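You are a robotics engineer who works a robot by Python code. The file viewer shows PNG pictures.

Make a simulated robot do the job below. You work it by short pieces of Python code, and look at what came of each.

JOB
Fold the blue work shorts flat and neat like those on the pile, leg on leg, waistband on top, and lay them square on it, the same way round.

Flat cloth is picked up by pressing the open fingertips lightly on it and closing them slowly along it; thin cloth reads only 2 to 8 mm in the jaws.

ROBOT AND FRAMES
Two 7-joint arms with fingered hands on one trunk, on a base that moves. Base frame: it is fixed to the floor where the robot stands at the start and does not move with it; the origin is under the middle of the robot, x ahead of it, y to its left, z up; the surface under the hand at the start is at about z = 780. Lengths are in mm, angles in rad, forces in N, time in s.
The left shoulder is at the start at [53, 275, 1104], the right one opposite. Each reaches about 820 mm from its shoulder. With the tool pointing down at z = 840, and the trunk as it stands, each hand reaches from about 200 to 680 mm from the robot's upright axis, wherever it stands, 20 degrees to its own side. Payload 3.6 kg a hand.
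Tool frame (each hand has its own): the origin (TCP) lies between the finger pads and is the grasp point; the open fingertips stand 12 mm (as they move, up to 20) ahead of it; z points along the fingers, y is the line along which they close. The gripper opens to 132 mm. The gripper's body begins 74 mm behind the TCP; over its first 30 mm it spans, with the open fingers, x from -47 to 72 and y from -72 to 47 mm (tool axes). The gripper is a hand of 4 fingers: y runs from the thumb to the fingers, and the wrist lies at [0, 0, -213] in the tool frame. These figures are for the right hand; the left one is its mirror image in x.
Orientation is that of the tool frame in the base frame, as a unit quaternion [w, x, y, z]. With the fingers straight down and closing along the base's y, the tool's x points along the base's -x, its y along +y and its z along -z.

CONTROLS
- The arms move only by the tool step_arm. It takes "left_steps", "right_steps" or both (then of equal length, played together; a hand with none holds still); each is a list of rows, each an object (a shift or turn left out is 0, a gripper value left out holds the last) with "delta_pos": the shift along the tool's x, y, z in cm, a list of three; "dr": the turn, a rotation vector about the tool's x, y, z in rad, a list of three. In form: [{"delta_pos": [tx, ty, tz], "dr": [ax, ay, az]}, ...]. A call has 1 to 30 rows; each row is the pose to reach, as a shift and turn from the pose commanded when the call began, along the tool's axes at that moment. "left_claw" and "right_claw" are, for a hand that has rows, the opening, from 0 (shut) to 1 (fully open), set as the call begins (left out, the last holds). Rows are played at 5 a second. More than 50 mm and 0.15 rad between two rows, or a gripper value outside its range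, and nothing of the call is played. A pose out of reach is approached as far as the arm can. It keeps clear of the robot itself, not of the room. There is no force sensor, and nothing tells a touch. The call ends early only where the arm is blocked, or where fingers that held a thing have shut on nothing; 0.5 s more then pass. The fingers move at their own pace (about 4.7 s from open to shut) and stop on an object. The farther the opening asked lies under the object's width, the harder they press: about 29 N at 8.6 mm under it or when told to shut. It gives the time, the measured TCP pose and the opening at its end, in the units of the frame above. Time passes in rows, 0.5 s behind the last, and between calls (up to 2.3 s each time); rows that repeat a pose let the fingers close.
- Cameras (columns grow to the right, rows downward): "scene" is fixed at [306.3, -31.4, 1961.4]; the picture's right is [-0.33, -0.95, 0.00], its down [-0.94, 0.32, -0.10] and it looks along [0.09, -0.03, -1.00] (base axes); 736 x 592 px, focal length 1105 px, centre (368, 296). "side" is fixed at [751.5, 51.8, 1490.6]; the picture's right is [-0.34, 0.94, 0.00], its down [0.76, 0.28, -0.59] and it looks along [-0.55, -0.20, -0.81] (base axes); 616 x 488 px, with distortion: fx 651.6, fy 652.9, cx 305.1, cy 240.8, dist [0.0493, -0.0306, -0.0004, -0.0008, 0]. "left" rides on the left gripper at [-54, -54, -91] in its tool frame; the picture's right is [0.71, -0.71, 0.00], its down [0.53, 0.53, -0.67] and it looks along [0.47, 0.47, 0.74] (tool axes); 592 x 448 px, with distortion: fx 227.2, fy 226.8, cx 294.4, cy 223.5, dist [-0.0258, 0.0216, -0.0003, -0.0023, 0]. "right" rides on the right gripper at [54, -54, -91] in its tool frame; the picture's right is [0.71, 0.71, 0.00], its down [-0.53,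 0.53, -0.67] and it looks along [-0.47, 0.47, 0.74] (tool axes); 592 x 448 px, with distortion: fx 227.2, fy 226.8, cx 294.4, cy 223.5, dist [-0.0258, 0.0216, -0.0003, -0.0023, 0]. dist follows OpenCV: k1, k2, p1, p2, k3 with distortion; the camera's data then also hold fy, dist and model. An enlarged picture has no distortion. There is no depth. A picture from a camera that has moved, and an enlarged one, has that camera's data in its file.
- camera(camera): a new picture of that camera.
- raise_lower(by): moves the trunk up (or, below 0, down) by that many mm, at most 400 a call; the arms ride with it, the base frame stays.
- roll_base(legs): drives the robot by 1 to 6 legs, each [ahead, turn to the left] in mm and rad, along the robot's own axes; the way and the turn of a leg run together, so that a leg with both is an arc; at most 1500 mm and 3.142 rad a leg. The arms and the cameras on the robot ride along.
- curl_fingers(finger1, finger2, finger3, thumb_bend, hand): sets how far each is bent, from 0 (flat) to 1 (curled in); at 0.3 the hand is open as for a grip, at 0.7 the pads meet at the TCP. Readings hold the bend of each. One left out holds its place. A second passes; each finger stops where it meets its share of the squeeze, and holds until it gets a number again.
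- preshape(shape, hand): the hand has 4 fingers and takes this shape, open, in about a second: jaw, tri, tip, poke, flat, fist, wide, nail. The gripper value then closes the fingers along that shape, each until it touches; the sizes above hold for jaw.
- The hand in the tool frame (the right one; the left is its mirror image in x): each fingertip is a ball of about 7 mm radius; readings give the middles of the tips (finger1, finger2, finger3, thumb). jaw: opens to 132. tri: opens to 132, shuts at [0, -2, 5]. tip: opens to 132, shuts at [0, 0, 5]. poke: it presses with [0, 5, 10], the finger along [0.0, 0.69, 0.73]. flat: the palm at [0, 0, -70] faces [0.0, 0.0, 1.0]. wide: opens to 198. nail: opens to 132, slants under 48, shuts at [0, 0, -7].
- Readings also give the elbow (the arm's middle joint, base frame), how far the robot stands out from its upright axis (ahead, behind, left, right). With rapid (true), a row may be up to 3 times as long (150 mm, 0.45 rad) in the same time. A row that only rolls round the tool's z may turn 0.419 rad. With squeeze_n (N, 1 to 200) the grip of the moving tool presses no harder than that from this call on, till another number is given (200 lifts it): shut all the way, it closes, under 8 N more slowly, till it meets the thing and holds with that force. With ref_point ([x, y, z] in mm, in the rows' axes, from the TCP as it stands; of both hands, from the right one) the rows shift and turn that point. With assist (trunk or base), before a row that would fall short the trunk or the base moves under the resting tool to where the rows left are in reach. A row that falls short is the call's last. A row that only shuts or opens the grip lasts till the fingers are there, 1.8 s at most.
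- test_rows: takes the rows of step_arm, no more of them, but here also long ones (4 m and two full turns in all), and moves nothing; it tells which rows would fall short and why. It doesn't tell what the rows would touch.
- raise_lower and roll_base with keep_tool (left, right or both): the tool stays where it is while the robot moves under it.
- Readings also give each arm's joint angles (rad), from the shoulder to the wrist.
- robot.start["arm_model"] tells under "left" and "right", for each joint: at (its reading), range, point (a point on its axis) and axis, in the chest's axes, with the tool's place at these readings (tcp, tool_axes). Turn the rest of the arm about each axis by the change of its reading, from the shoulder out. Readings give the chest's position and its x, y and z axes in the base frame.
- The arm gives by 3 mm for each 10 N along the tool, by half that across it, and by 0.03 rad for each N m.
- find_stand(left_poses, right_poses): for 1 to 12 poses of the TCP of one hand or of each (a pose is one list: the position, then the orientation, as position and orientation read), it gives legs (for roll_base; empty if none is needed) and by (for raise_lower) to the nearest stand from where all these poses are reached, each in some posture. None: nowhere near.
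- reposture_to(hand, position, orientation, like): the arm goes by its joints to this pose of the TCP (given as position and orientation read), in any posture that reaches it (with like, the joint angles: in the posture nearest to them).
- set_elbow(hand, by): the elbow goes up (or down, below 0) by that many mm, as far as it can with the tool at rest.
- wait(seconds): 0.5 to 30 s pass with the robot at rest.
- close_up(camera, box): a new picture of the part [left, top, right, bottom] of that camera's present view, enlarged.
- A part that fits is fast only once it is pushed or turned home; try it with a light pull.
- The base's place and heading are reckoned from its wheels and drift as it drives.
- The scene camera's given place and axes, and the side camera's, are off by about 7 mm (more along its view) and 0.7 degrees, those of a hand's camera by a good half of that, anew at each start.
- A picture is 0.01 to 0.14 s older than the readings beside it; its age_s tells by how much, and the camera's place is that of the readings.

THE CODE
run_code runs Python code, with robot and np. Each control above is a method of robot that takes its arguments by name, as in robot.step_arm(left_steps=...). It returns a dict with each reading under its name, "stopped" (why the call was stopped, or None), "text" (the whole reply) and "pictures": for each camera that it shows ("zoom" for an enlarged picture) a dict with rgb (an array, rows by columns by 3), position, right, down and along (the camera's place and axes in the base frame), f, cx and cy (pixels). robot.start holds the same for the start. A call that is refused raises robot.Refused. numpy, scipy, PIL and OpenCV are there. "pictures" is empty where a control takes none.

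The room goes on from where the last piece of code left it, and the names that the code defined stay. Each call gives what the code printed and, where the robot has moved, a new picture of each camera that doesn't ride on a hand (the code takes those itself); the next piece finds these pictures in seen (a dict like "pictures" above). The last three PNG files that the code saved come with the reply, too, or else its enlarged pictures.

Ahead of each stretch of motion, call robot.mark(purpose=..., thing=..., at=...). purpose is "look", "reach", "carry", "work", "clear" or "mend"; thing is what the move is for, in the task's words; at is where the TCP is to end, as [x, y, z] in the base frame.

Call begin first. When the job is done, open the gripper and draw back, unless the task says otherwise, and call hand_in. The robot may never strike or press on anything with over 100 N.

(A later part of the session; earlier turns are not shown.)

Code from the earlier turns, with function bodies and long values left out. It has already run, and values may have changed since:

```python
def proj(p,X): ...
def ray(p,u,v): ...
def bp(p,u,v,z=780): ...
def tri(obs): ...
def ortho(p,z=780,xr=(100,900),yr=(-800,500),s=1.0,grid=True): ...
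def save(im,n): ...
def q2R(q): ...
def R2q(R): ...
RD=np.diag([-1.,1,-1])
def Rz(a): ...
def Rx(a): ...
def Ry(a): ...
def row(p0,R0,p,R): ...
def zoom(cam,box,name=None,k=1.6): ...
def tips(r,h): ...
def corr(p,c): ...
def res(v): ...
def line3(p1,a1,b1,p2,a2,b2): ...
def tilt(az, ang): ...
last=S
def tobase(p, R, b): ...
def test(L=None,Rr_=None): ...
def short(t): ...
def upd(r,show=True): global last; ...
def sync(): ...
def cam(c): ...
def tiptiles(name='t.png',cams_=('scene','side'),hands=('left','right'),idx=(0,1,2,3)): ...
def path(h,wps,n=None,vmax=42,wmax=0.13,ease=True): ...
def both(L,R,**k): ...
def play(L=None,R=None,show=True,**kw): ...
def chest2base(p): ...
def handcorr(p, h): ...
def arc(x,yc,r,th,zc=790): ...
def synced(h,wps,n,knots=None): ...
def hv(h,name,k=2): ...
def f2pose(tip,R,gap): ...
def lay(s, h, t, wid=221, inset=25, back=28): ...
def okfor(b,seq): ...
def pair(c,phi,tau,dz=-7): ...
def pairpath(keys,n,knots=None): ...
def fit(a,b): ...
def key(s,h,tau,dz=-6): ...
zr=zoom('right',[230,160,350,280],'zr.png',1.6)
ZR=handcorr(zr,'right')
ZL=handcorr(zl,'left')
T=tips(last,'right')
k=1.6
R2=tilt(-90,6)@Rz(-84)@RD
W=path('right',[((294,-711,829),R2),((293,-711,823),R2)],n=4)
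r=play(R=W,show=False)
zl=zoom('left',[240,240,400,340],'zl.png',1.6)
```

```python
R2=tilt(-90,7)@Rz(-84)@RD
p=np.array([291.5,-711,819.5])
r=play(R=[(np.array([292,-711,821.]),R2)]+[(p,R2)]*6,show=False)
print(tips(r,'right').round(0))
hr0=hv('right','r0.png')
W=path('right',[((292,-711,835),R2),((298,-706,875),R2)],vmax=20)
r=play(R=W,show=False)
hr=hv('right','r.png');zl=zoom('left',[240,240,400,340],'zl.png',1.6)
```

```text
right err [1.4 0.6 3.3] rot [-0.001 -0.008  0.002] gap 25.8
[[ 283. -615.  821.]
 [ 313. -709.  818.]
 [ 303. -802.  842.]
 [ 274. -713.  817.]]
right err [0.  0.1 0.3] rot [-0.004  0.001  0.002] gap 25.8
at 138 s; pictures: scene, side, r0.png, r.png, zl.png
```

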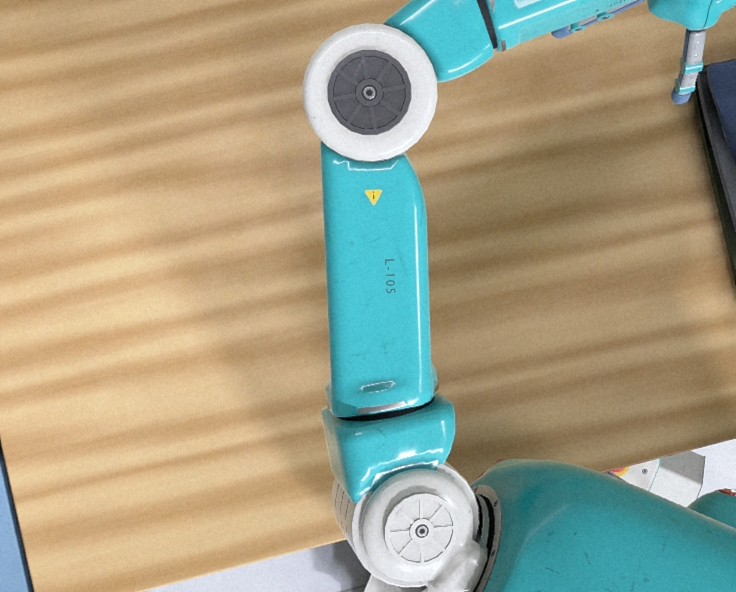

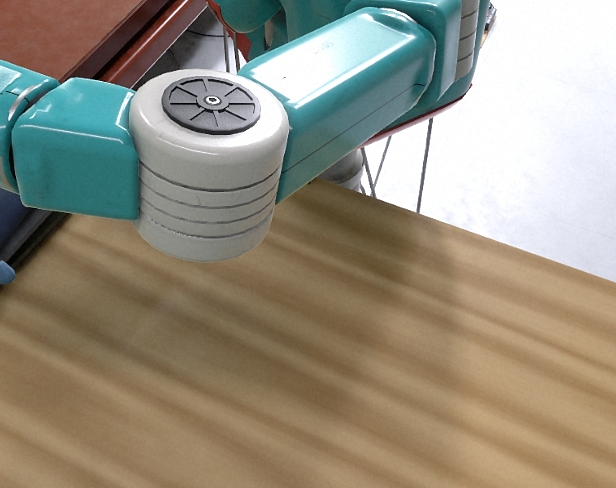

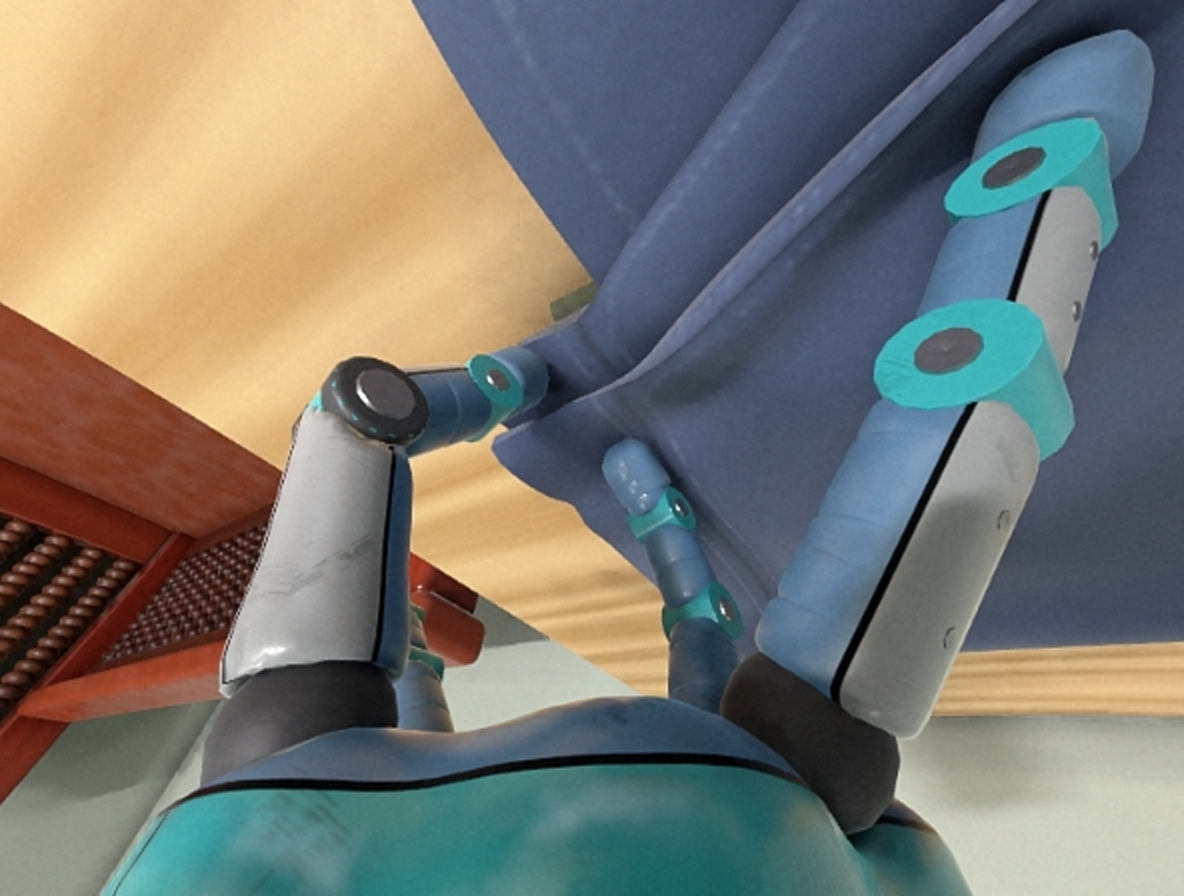

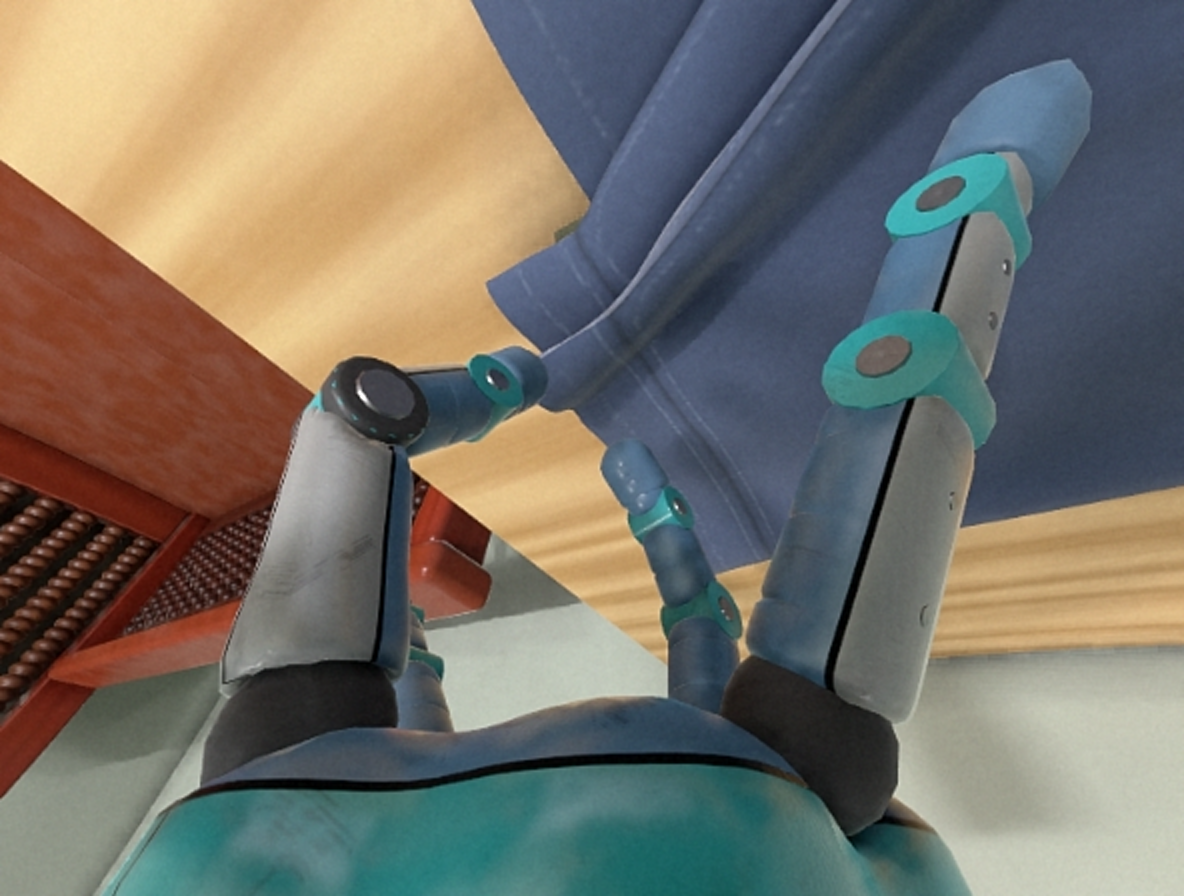

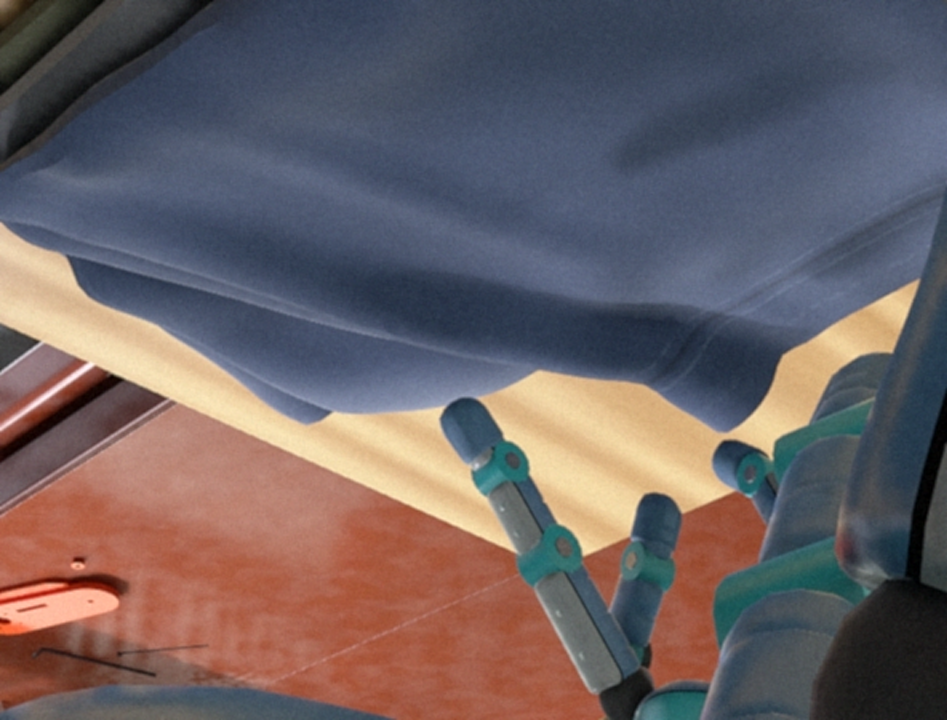

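```python
print(last['right_fingertips'],last['right_bend'])
zr=zoom('right',[230,110,370,250],'zr.png',1.6)
zl=zoom('left',[325,270,395,325],'zl.png',1.6)
ZR=handcorr(zr,'right');ZL=handcorr(zl,'left')
T=tips(last,'right')
print(proj(ZR,T)*1.6);print(proj(ZL,T)*1.6)
hl=cam('left');HL=handcorr(hl,'left');HR=handcorr(hr,'right')
save(np.hstack([ortho(HL,z=822,xr=(120,600),yr=(-820,-380),s=1.5),ortho(HR,z=818,xr=(120,600),yr=(-820,-380),s=1.5)]),'o1.png')
```

```text
[[93.0, -0.4, -5.9], [-0.1, 19.0, 5.1], [-93.8, 0.1, -7.9], [0.2, -18.7, 5.5]] [0.08, 0.63, 0.06, 0.62]
[[1503.826 -242.72 ]
 [ 542.394  602.198]
 [ -67.235  954.339]
 [ 288.084  396.046]]
[[-78.737 322.472]
 [504.402 425.985]
 [904.467 762.879]
 [348.855 530.272]]
at 138 s; pictures: zr.png, zl.png, o1.png
```

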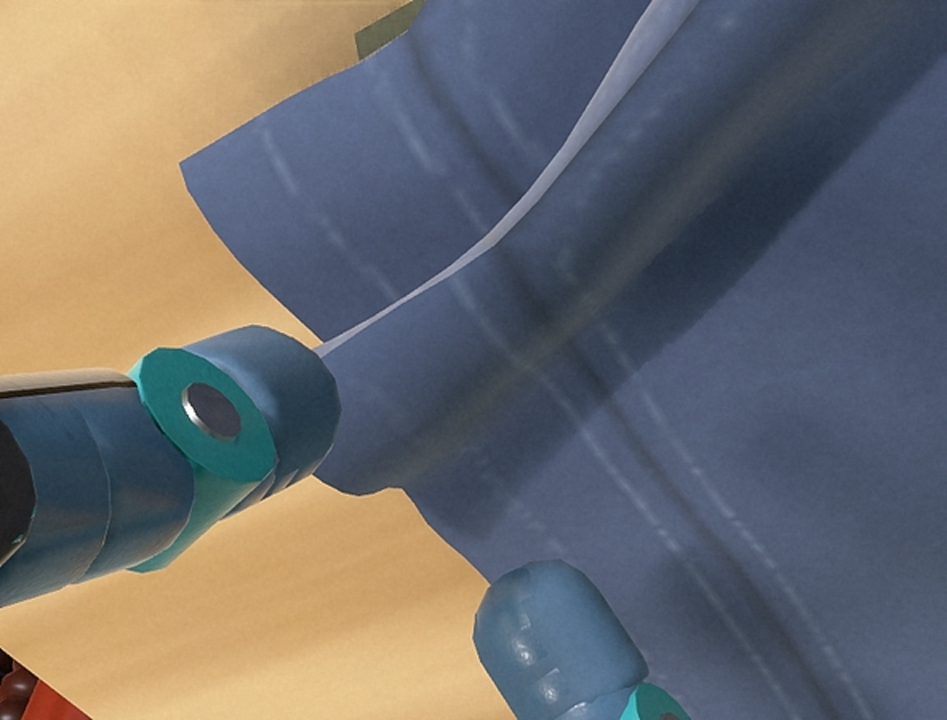

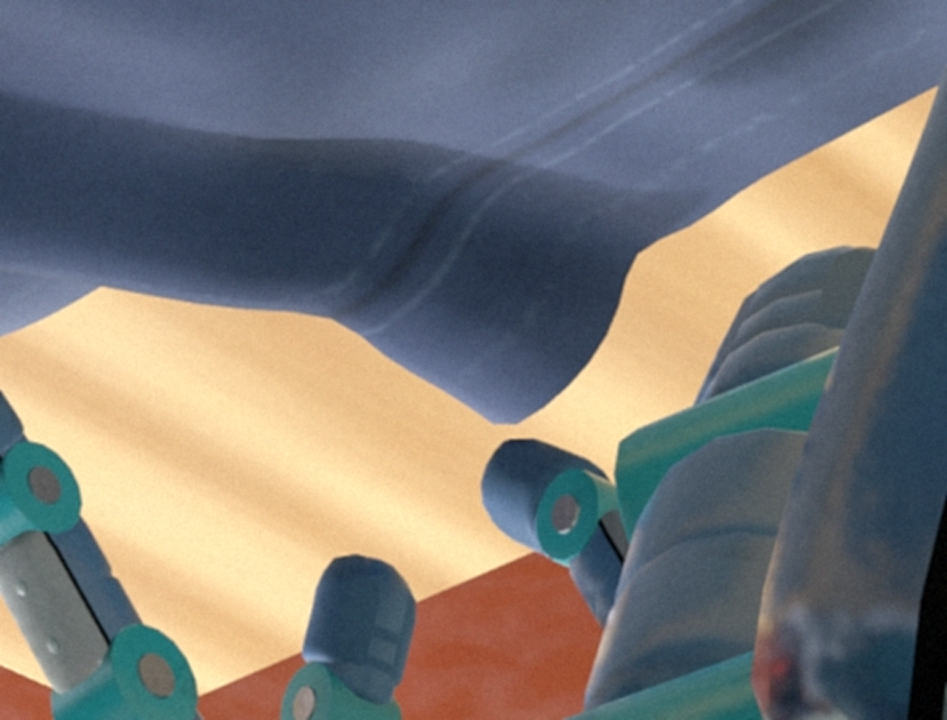

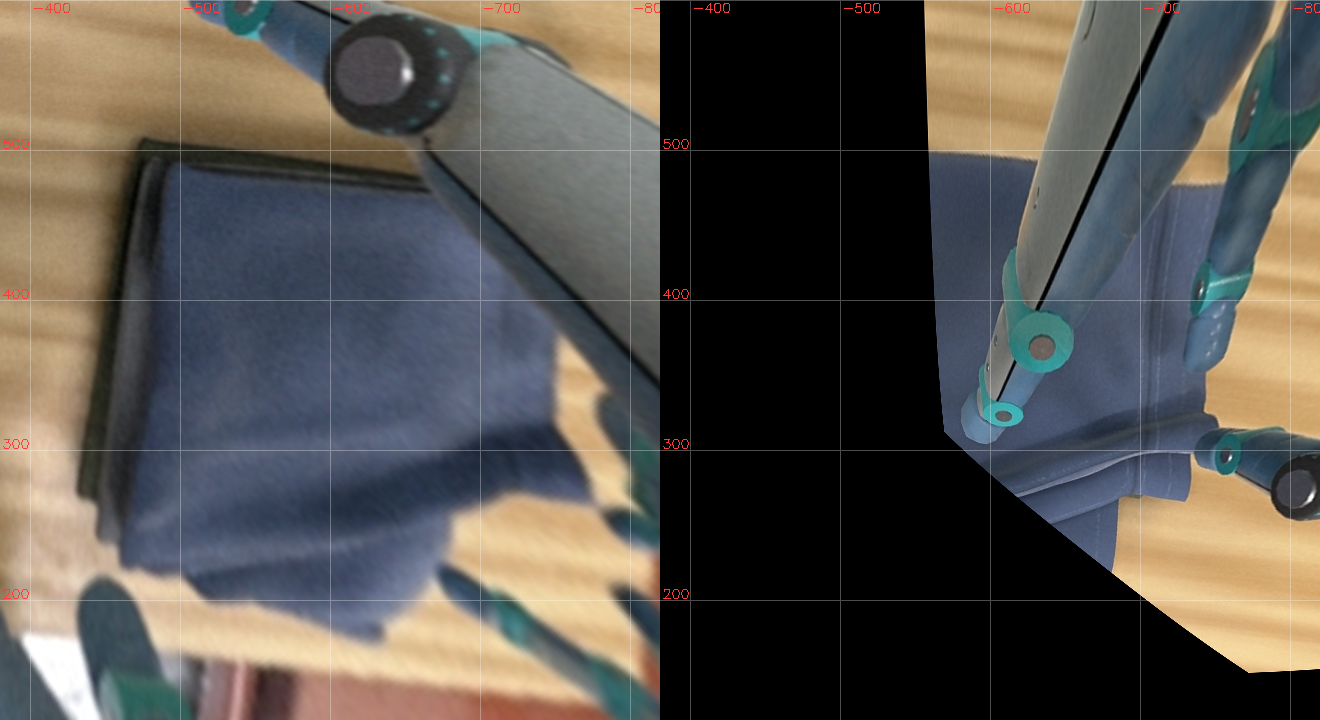

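```python
k=1.6
for (a,b),(c,d),n in [((285,385),(508,423),'corner(approx)'),((402,488),(638,253),'base at waist edge'),((495,245),(330,315),'seam top'),((580,355),(505,165),'seam base')]:
    X,e=tri([(ZR,a/k,b/k),(ZL,(c-18)/k,(d-55)/k)]); print(n,X.round(0),np.round(e,1))
zs=zoom('left',[225,145,420,320],'zl.png',2)
zr=zoom('right',[200,0,460,200],'zr.png',1.8)
```

```text
corner(approx) [ 293. -732.  838.] [2.6 2.6]
base at waist edge [ 325. -740.  821.] [0.2 0.2]
seam top [ 293. -696.  833.] [0.7 0.7]
seam base [ 325. -707.  815.] [2.1 2.1]
at 138 s; pictures: zl.png, zr.png
```

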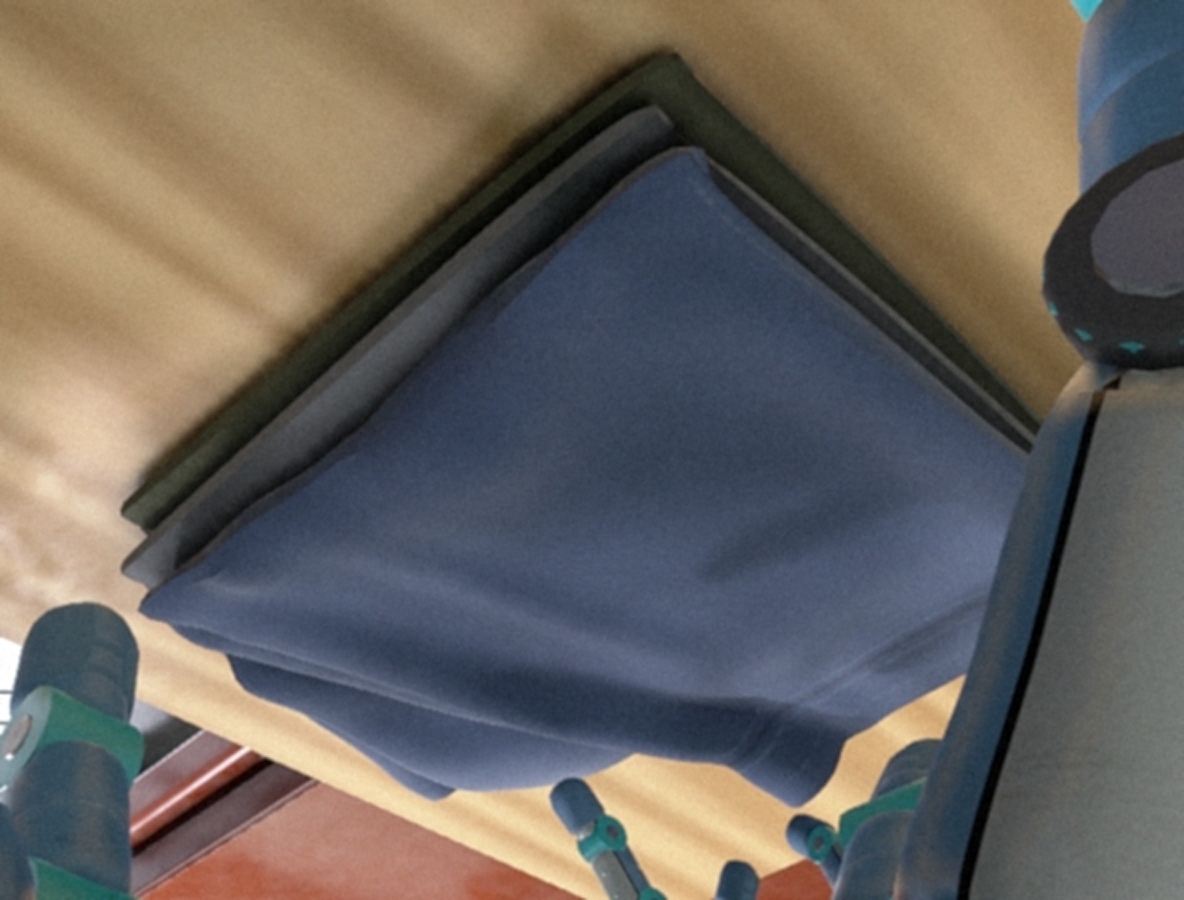

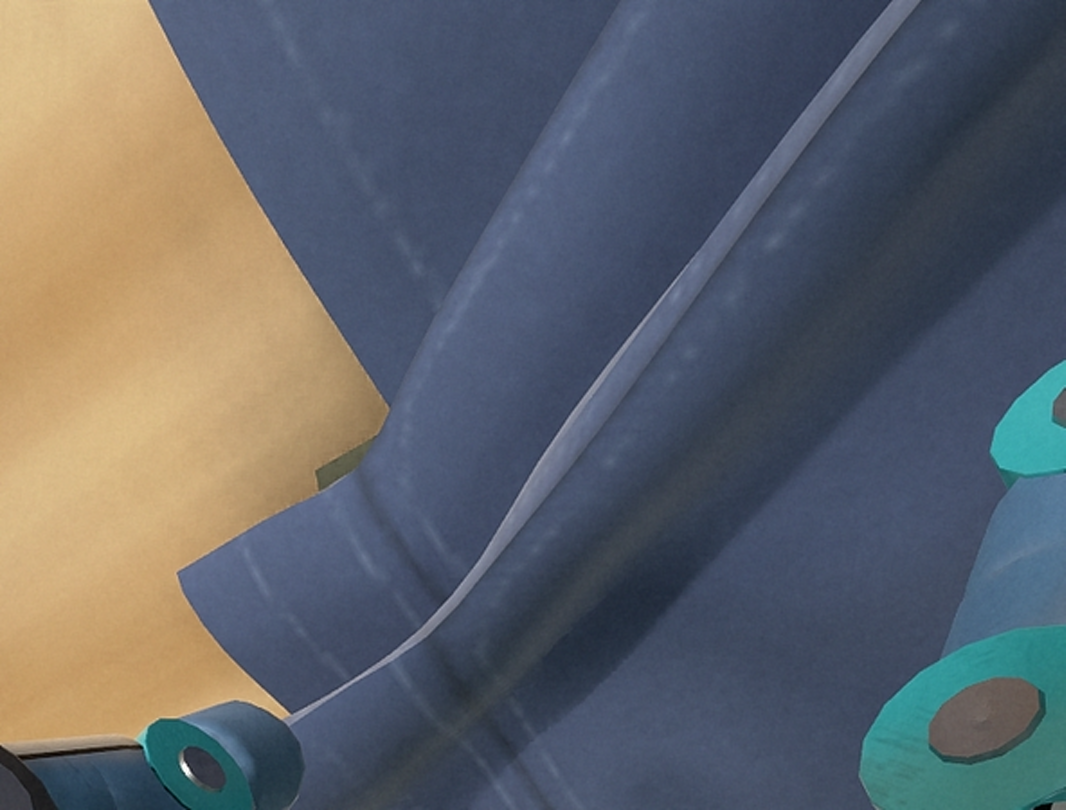

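```python
robot.mark(purpose='mend',thing='raised side margin of the blue work shorts',at=[295,-688,822])
r=robot.curl_fingers(finger1=0.5,finger2=0.67,finger3=0.5,hand='right'); upd(r,False)
print(r['right_fingertips'],r['right_bend'],r['right_position'],r['stopped'])
hr=hv('right','r.png')
```

```text
[[71.4, 0.1, 6.5], [0.4, 12.3, 4.6], [-71.6, -0.5, 7.2], [0.2, -18.7, 5.5]] [0.29, 0.67, 0.29, 0.63] [298.1, -705.9, 875.2] None
at 139 s; pictures: scene, side, r.png
```

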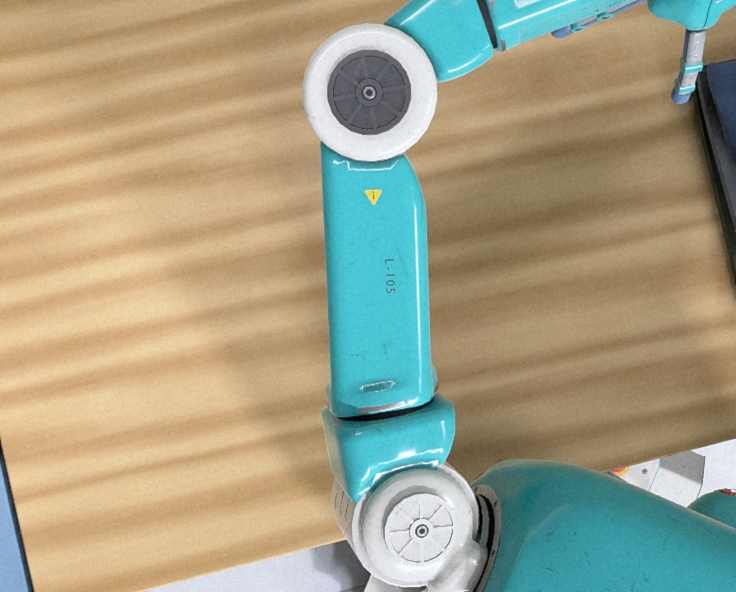

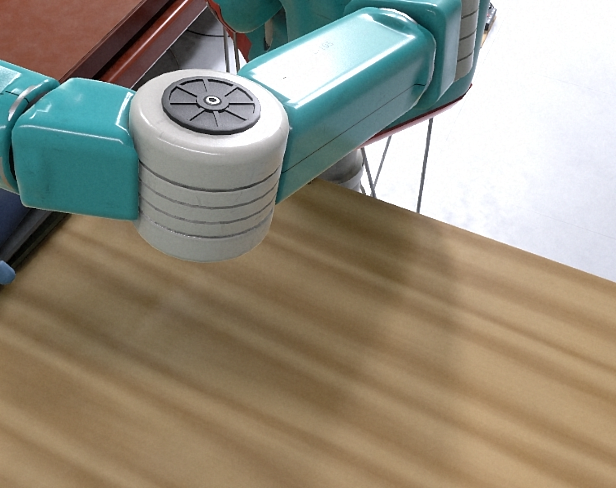

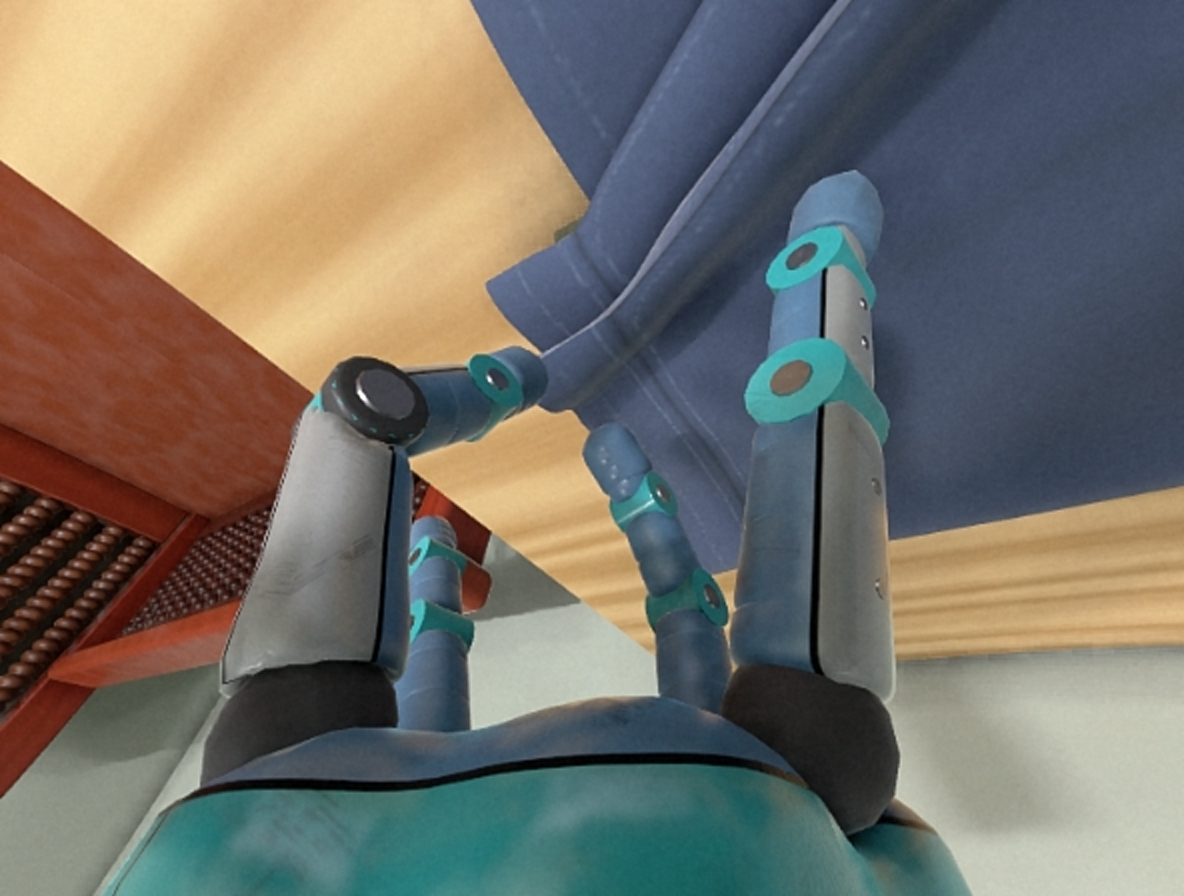

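```python
R3=tilt(90,2)@Rz(-78)@RD
W=path('right',[((296,-688,850),R3)],n=4)
print(short(test(None,W)))
r=play(R=W,show=False)
print(r['right_fingertips'],r['right_bend']);print(tips(r,'right').round(0))
hr=hv('right','r.png');zl=zoom('left',[240,240,400,340],'zl.png',1.6)
```

```text
every row is in reach
right err [-0.4  0.6  0. ] rot [-0.005 -0.004  0.   ] gap 59.3
[[71.4, 0.1, 6.5], [0.4, 12.3, 4.6], [-71.6, -0.5, 7.2], [0.2, -18.7, 5.5]] [0.29, 0.67, 0.3, 0.63]
[[ 281. -617.  846.]
 [ 308. -684.  846.]
 [ 310. -757.  841.]
 [ 277. -691.  844.]]
at 140 s; pictures: scene, side, r.png, zl.png
```

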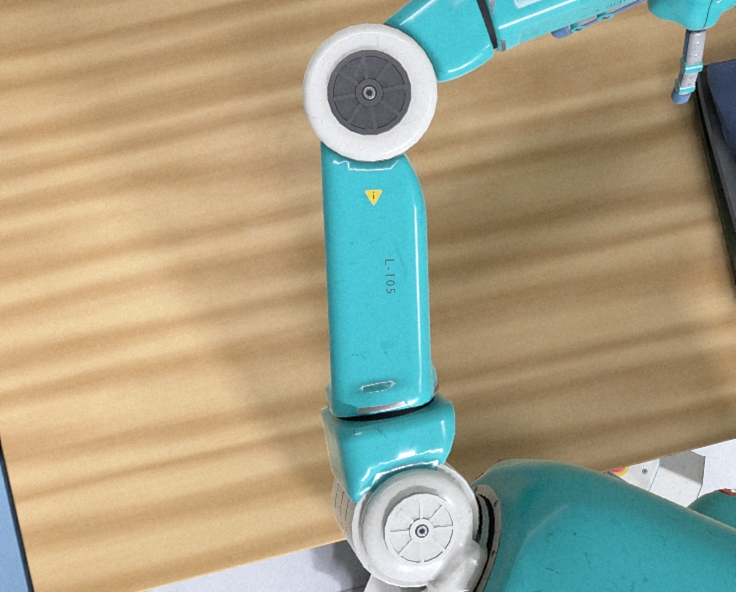

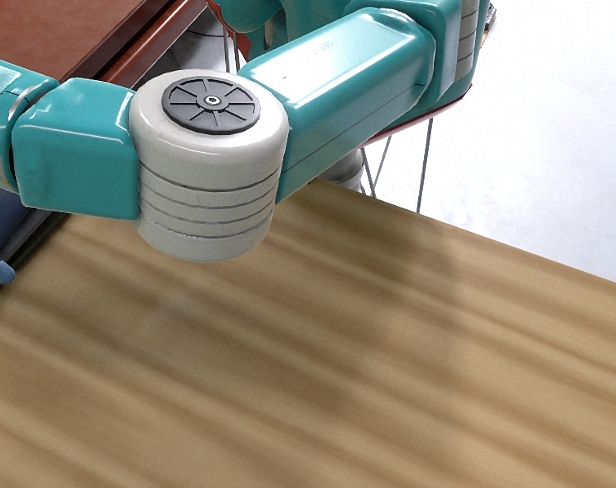

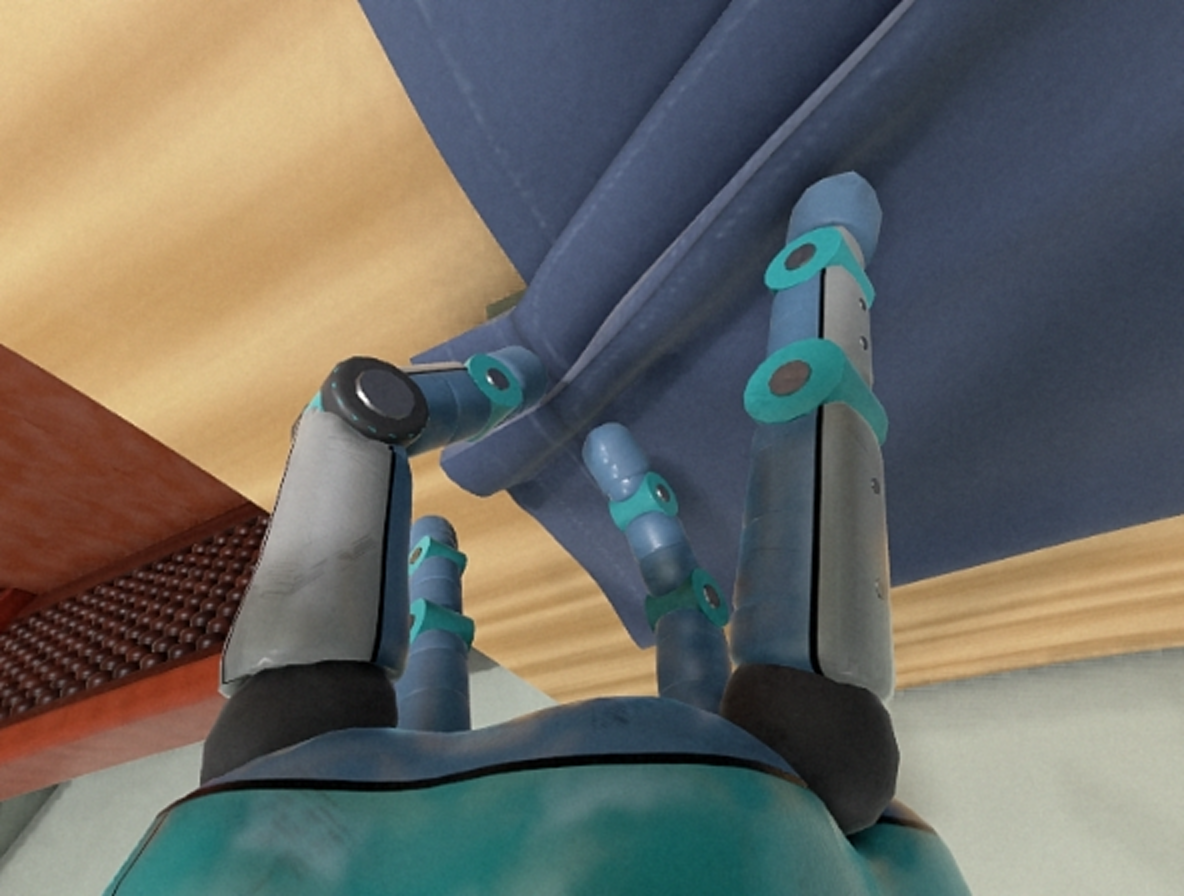

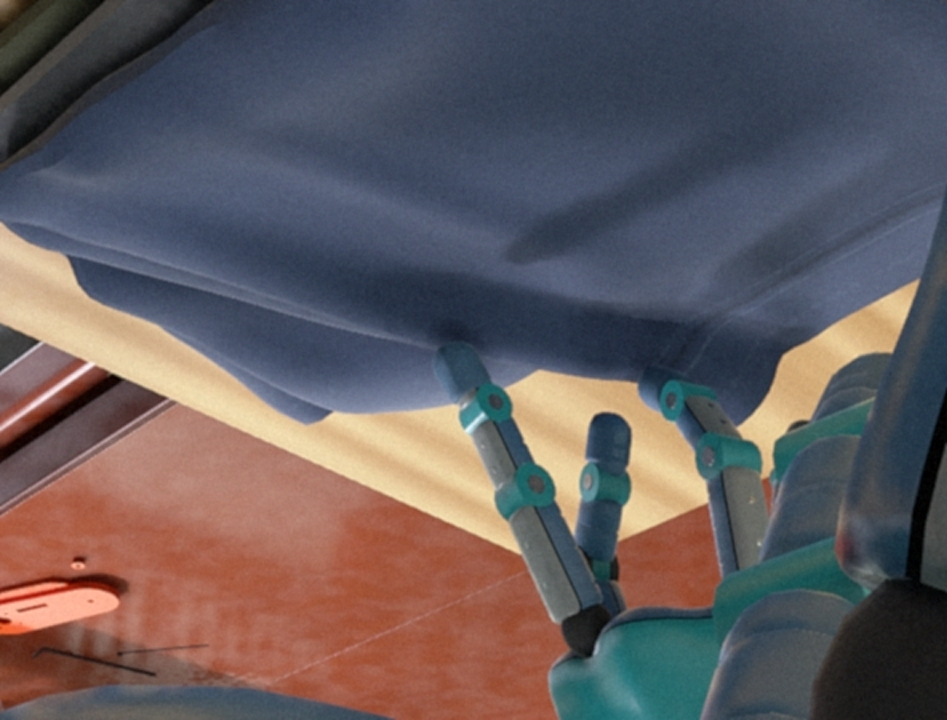

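```python
robot.mark(purpose='mend',thing='raised side margin of the blue work shorts',at=[286,-653,823])
R3=tilt(90,1.5)@Rz(-77)@RD
W=path('right',[((291,-660,851),R3),((290,-653,843),R3),((287,-653,829),R3),((286,-653,824),R3)],vmax=14)
print(len(W),short(test(None,W)))
r=play(R=W,show=False)
print(r['right_fingertips'],r['right_bend']);print(tips(r,'right').round(0))
hr=hv('right','r.png');zl=zoom('left',[240,240,400,340],'zl.png',1.6)
```

```text
5 every row is in reach
right err [1.  0.8 2.4] rot [-0.001 -0.004 -0.002] gap 59.7
[[71.4, 0.1, 6.5], [0.4, 12.3, 4.6], [-71.6, -0.5, 7.2], [0.2, -18.7, 5.5]] [0.29, 0.67, 0.29, 0.63]
[[ 271. -582.  822.]
 [ 299. -649.  822.]
 [ 303. -722.  818.]
 [ 269. -656.  821.]]
at 141 s; pictures: scene, side, r.png, zl.png
```

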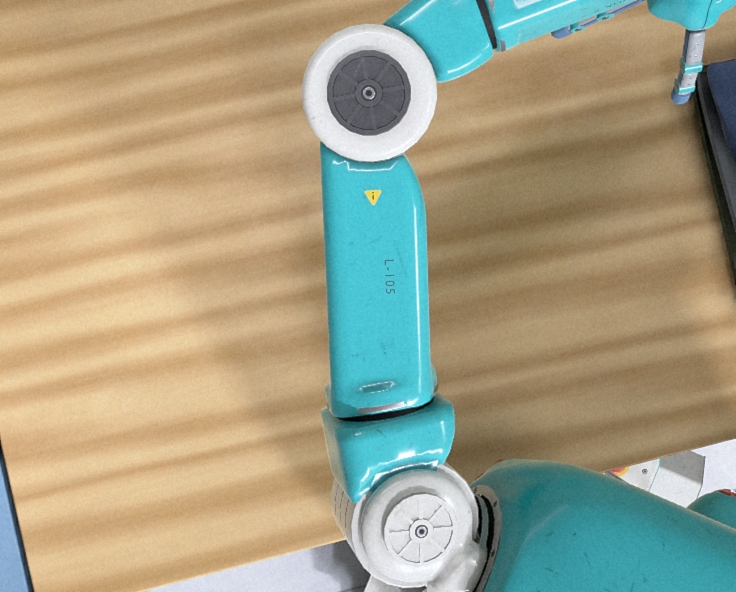

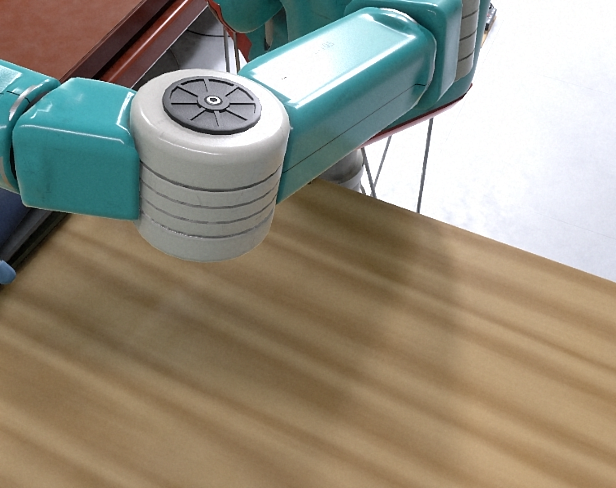

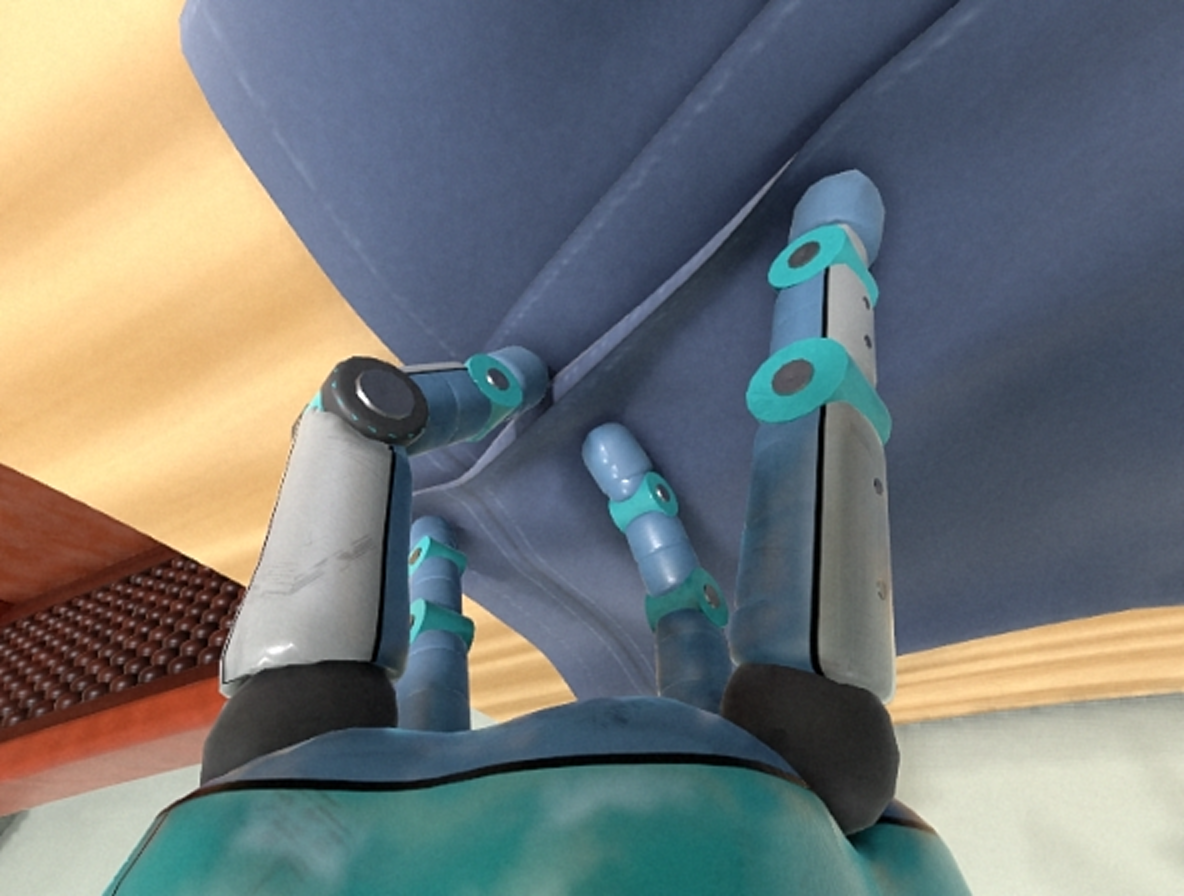

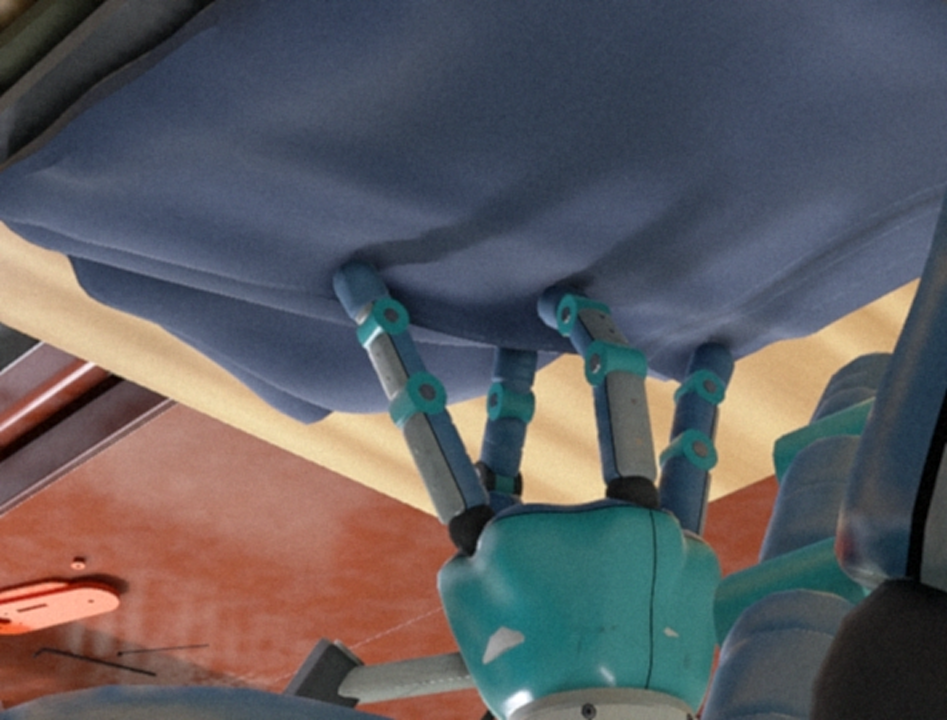

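```python
W=[(np.array(p,float),R3) for p in [(286,-653,827),(284,-653.5,828),(280,-654.5,828),(276,-655.5,828),(273,-656,827.5),(272,-656,825.5),(272,-656,824)]]
r=play(R=W,show=False)
print(tips(r,'right').round(0))
hr=hv('right','r.png');zl=zoom('left',[240,240,400,340],'zl.png',1.6)
```

```text
right err [0.7 0.3 2.1] rot [ 0.001 -0.004 -0.002] gap 60.4
[[ 256. -585.  822.]
 [ 286. -652.  822.]
 [ 288. -725.  817.]
 [ 254. -660.  820.]]
at 143 s; pictures: scene, side, r.png, zl.png
```

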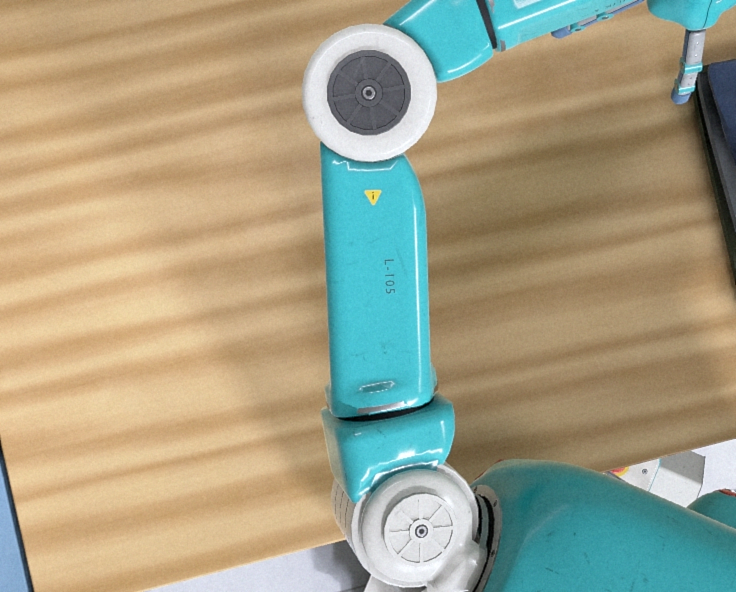

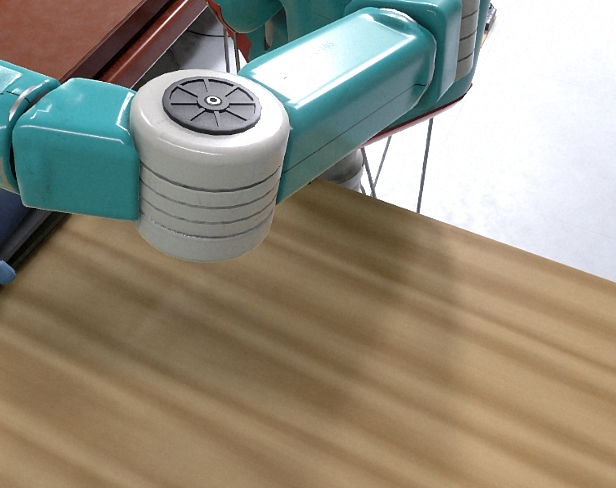

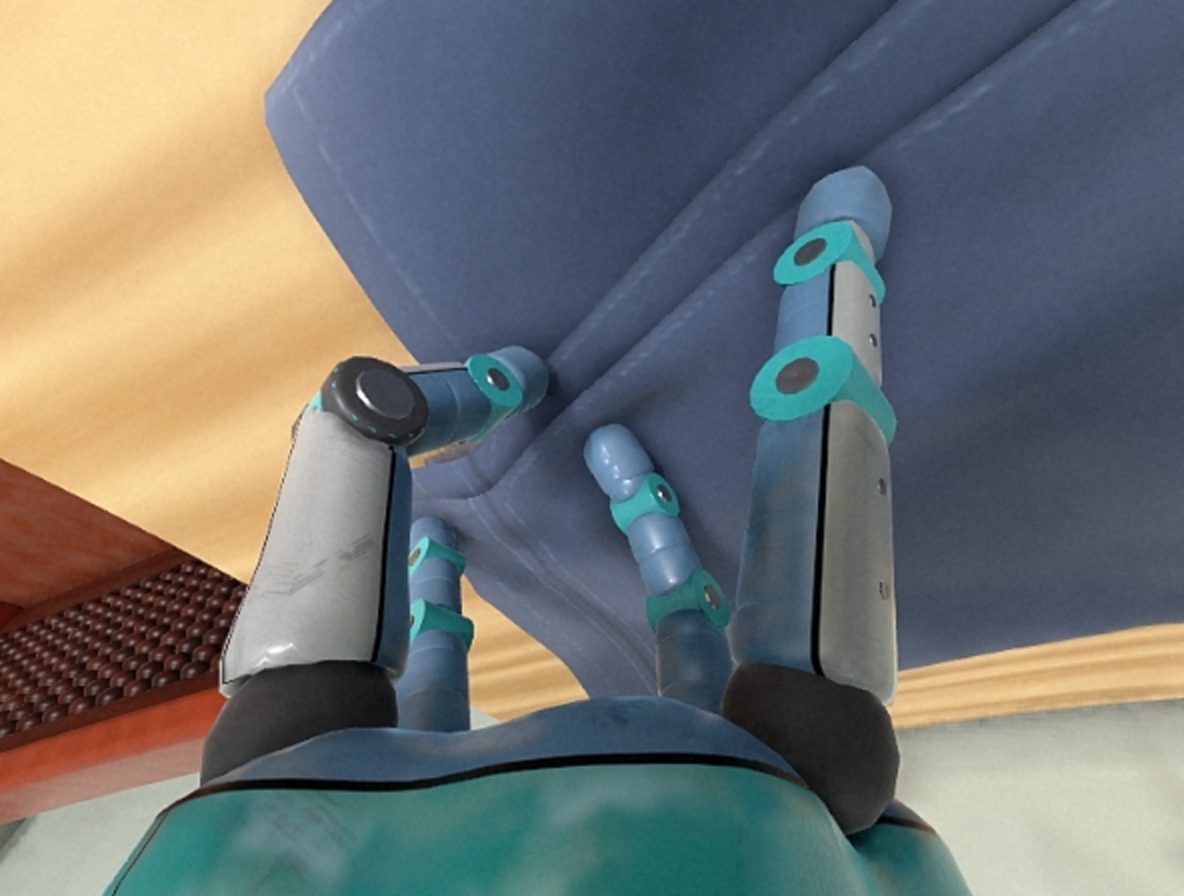

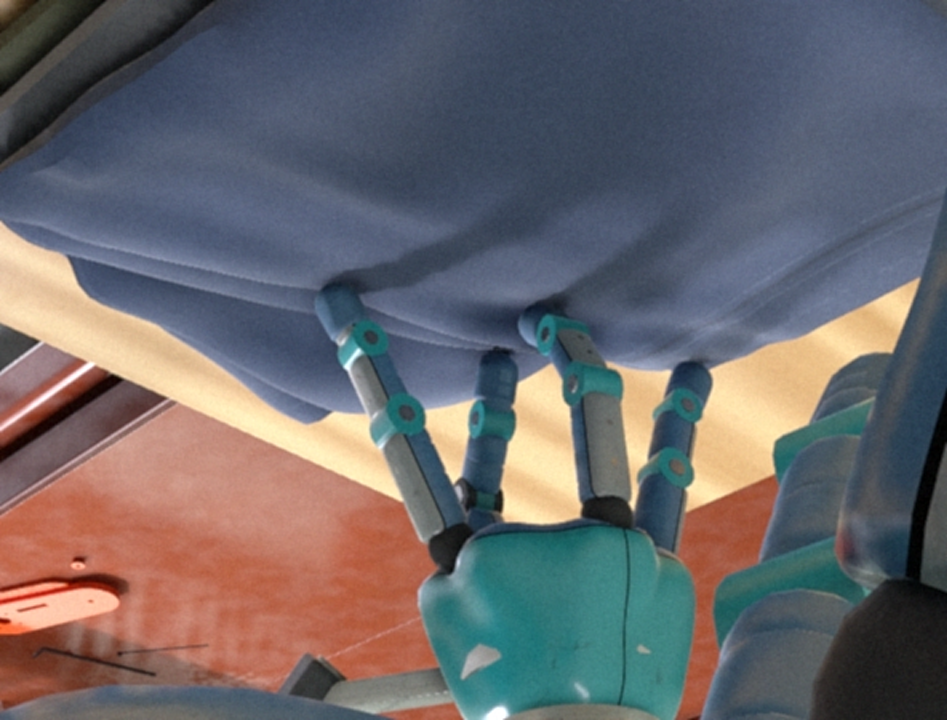

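```python
robot.mark(purpose='clear',thing='blue work shorts',at=[268,-648,890])
W=path('right',[((272,-656,836),R3),((268,-648,890),R3)],vmax=22)
r=play(R=W,show=False)
hr=hv('right','r.png');zl=zoom('left',[225,145,420,320],'zl.png',2)
hl=cam('left');HL=handcorr(hl,'left');HR=handcorr(hr,'right')
save(np.hstack([ortho(HL,z=822,xr=(120,600),yr=(-820,-380),s=1.5),ortho(HR,z=818,xr=(120,600),yr=(-820,-380),s=1.5)]),'o1.png')
```

```text
right err [-0.7  0.1  0.5] rot [-0.002 -0.001 -0.002] gap 59.3
at 144 s; pictures: scene, side, r.png, zl.png, o1.png
```

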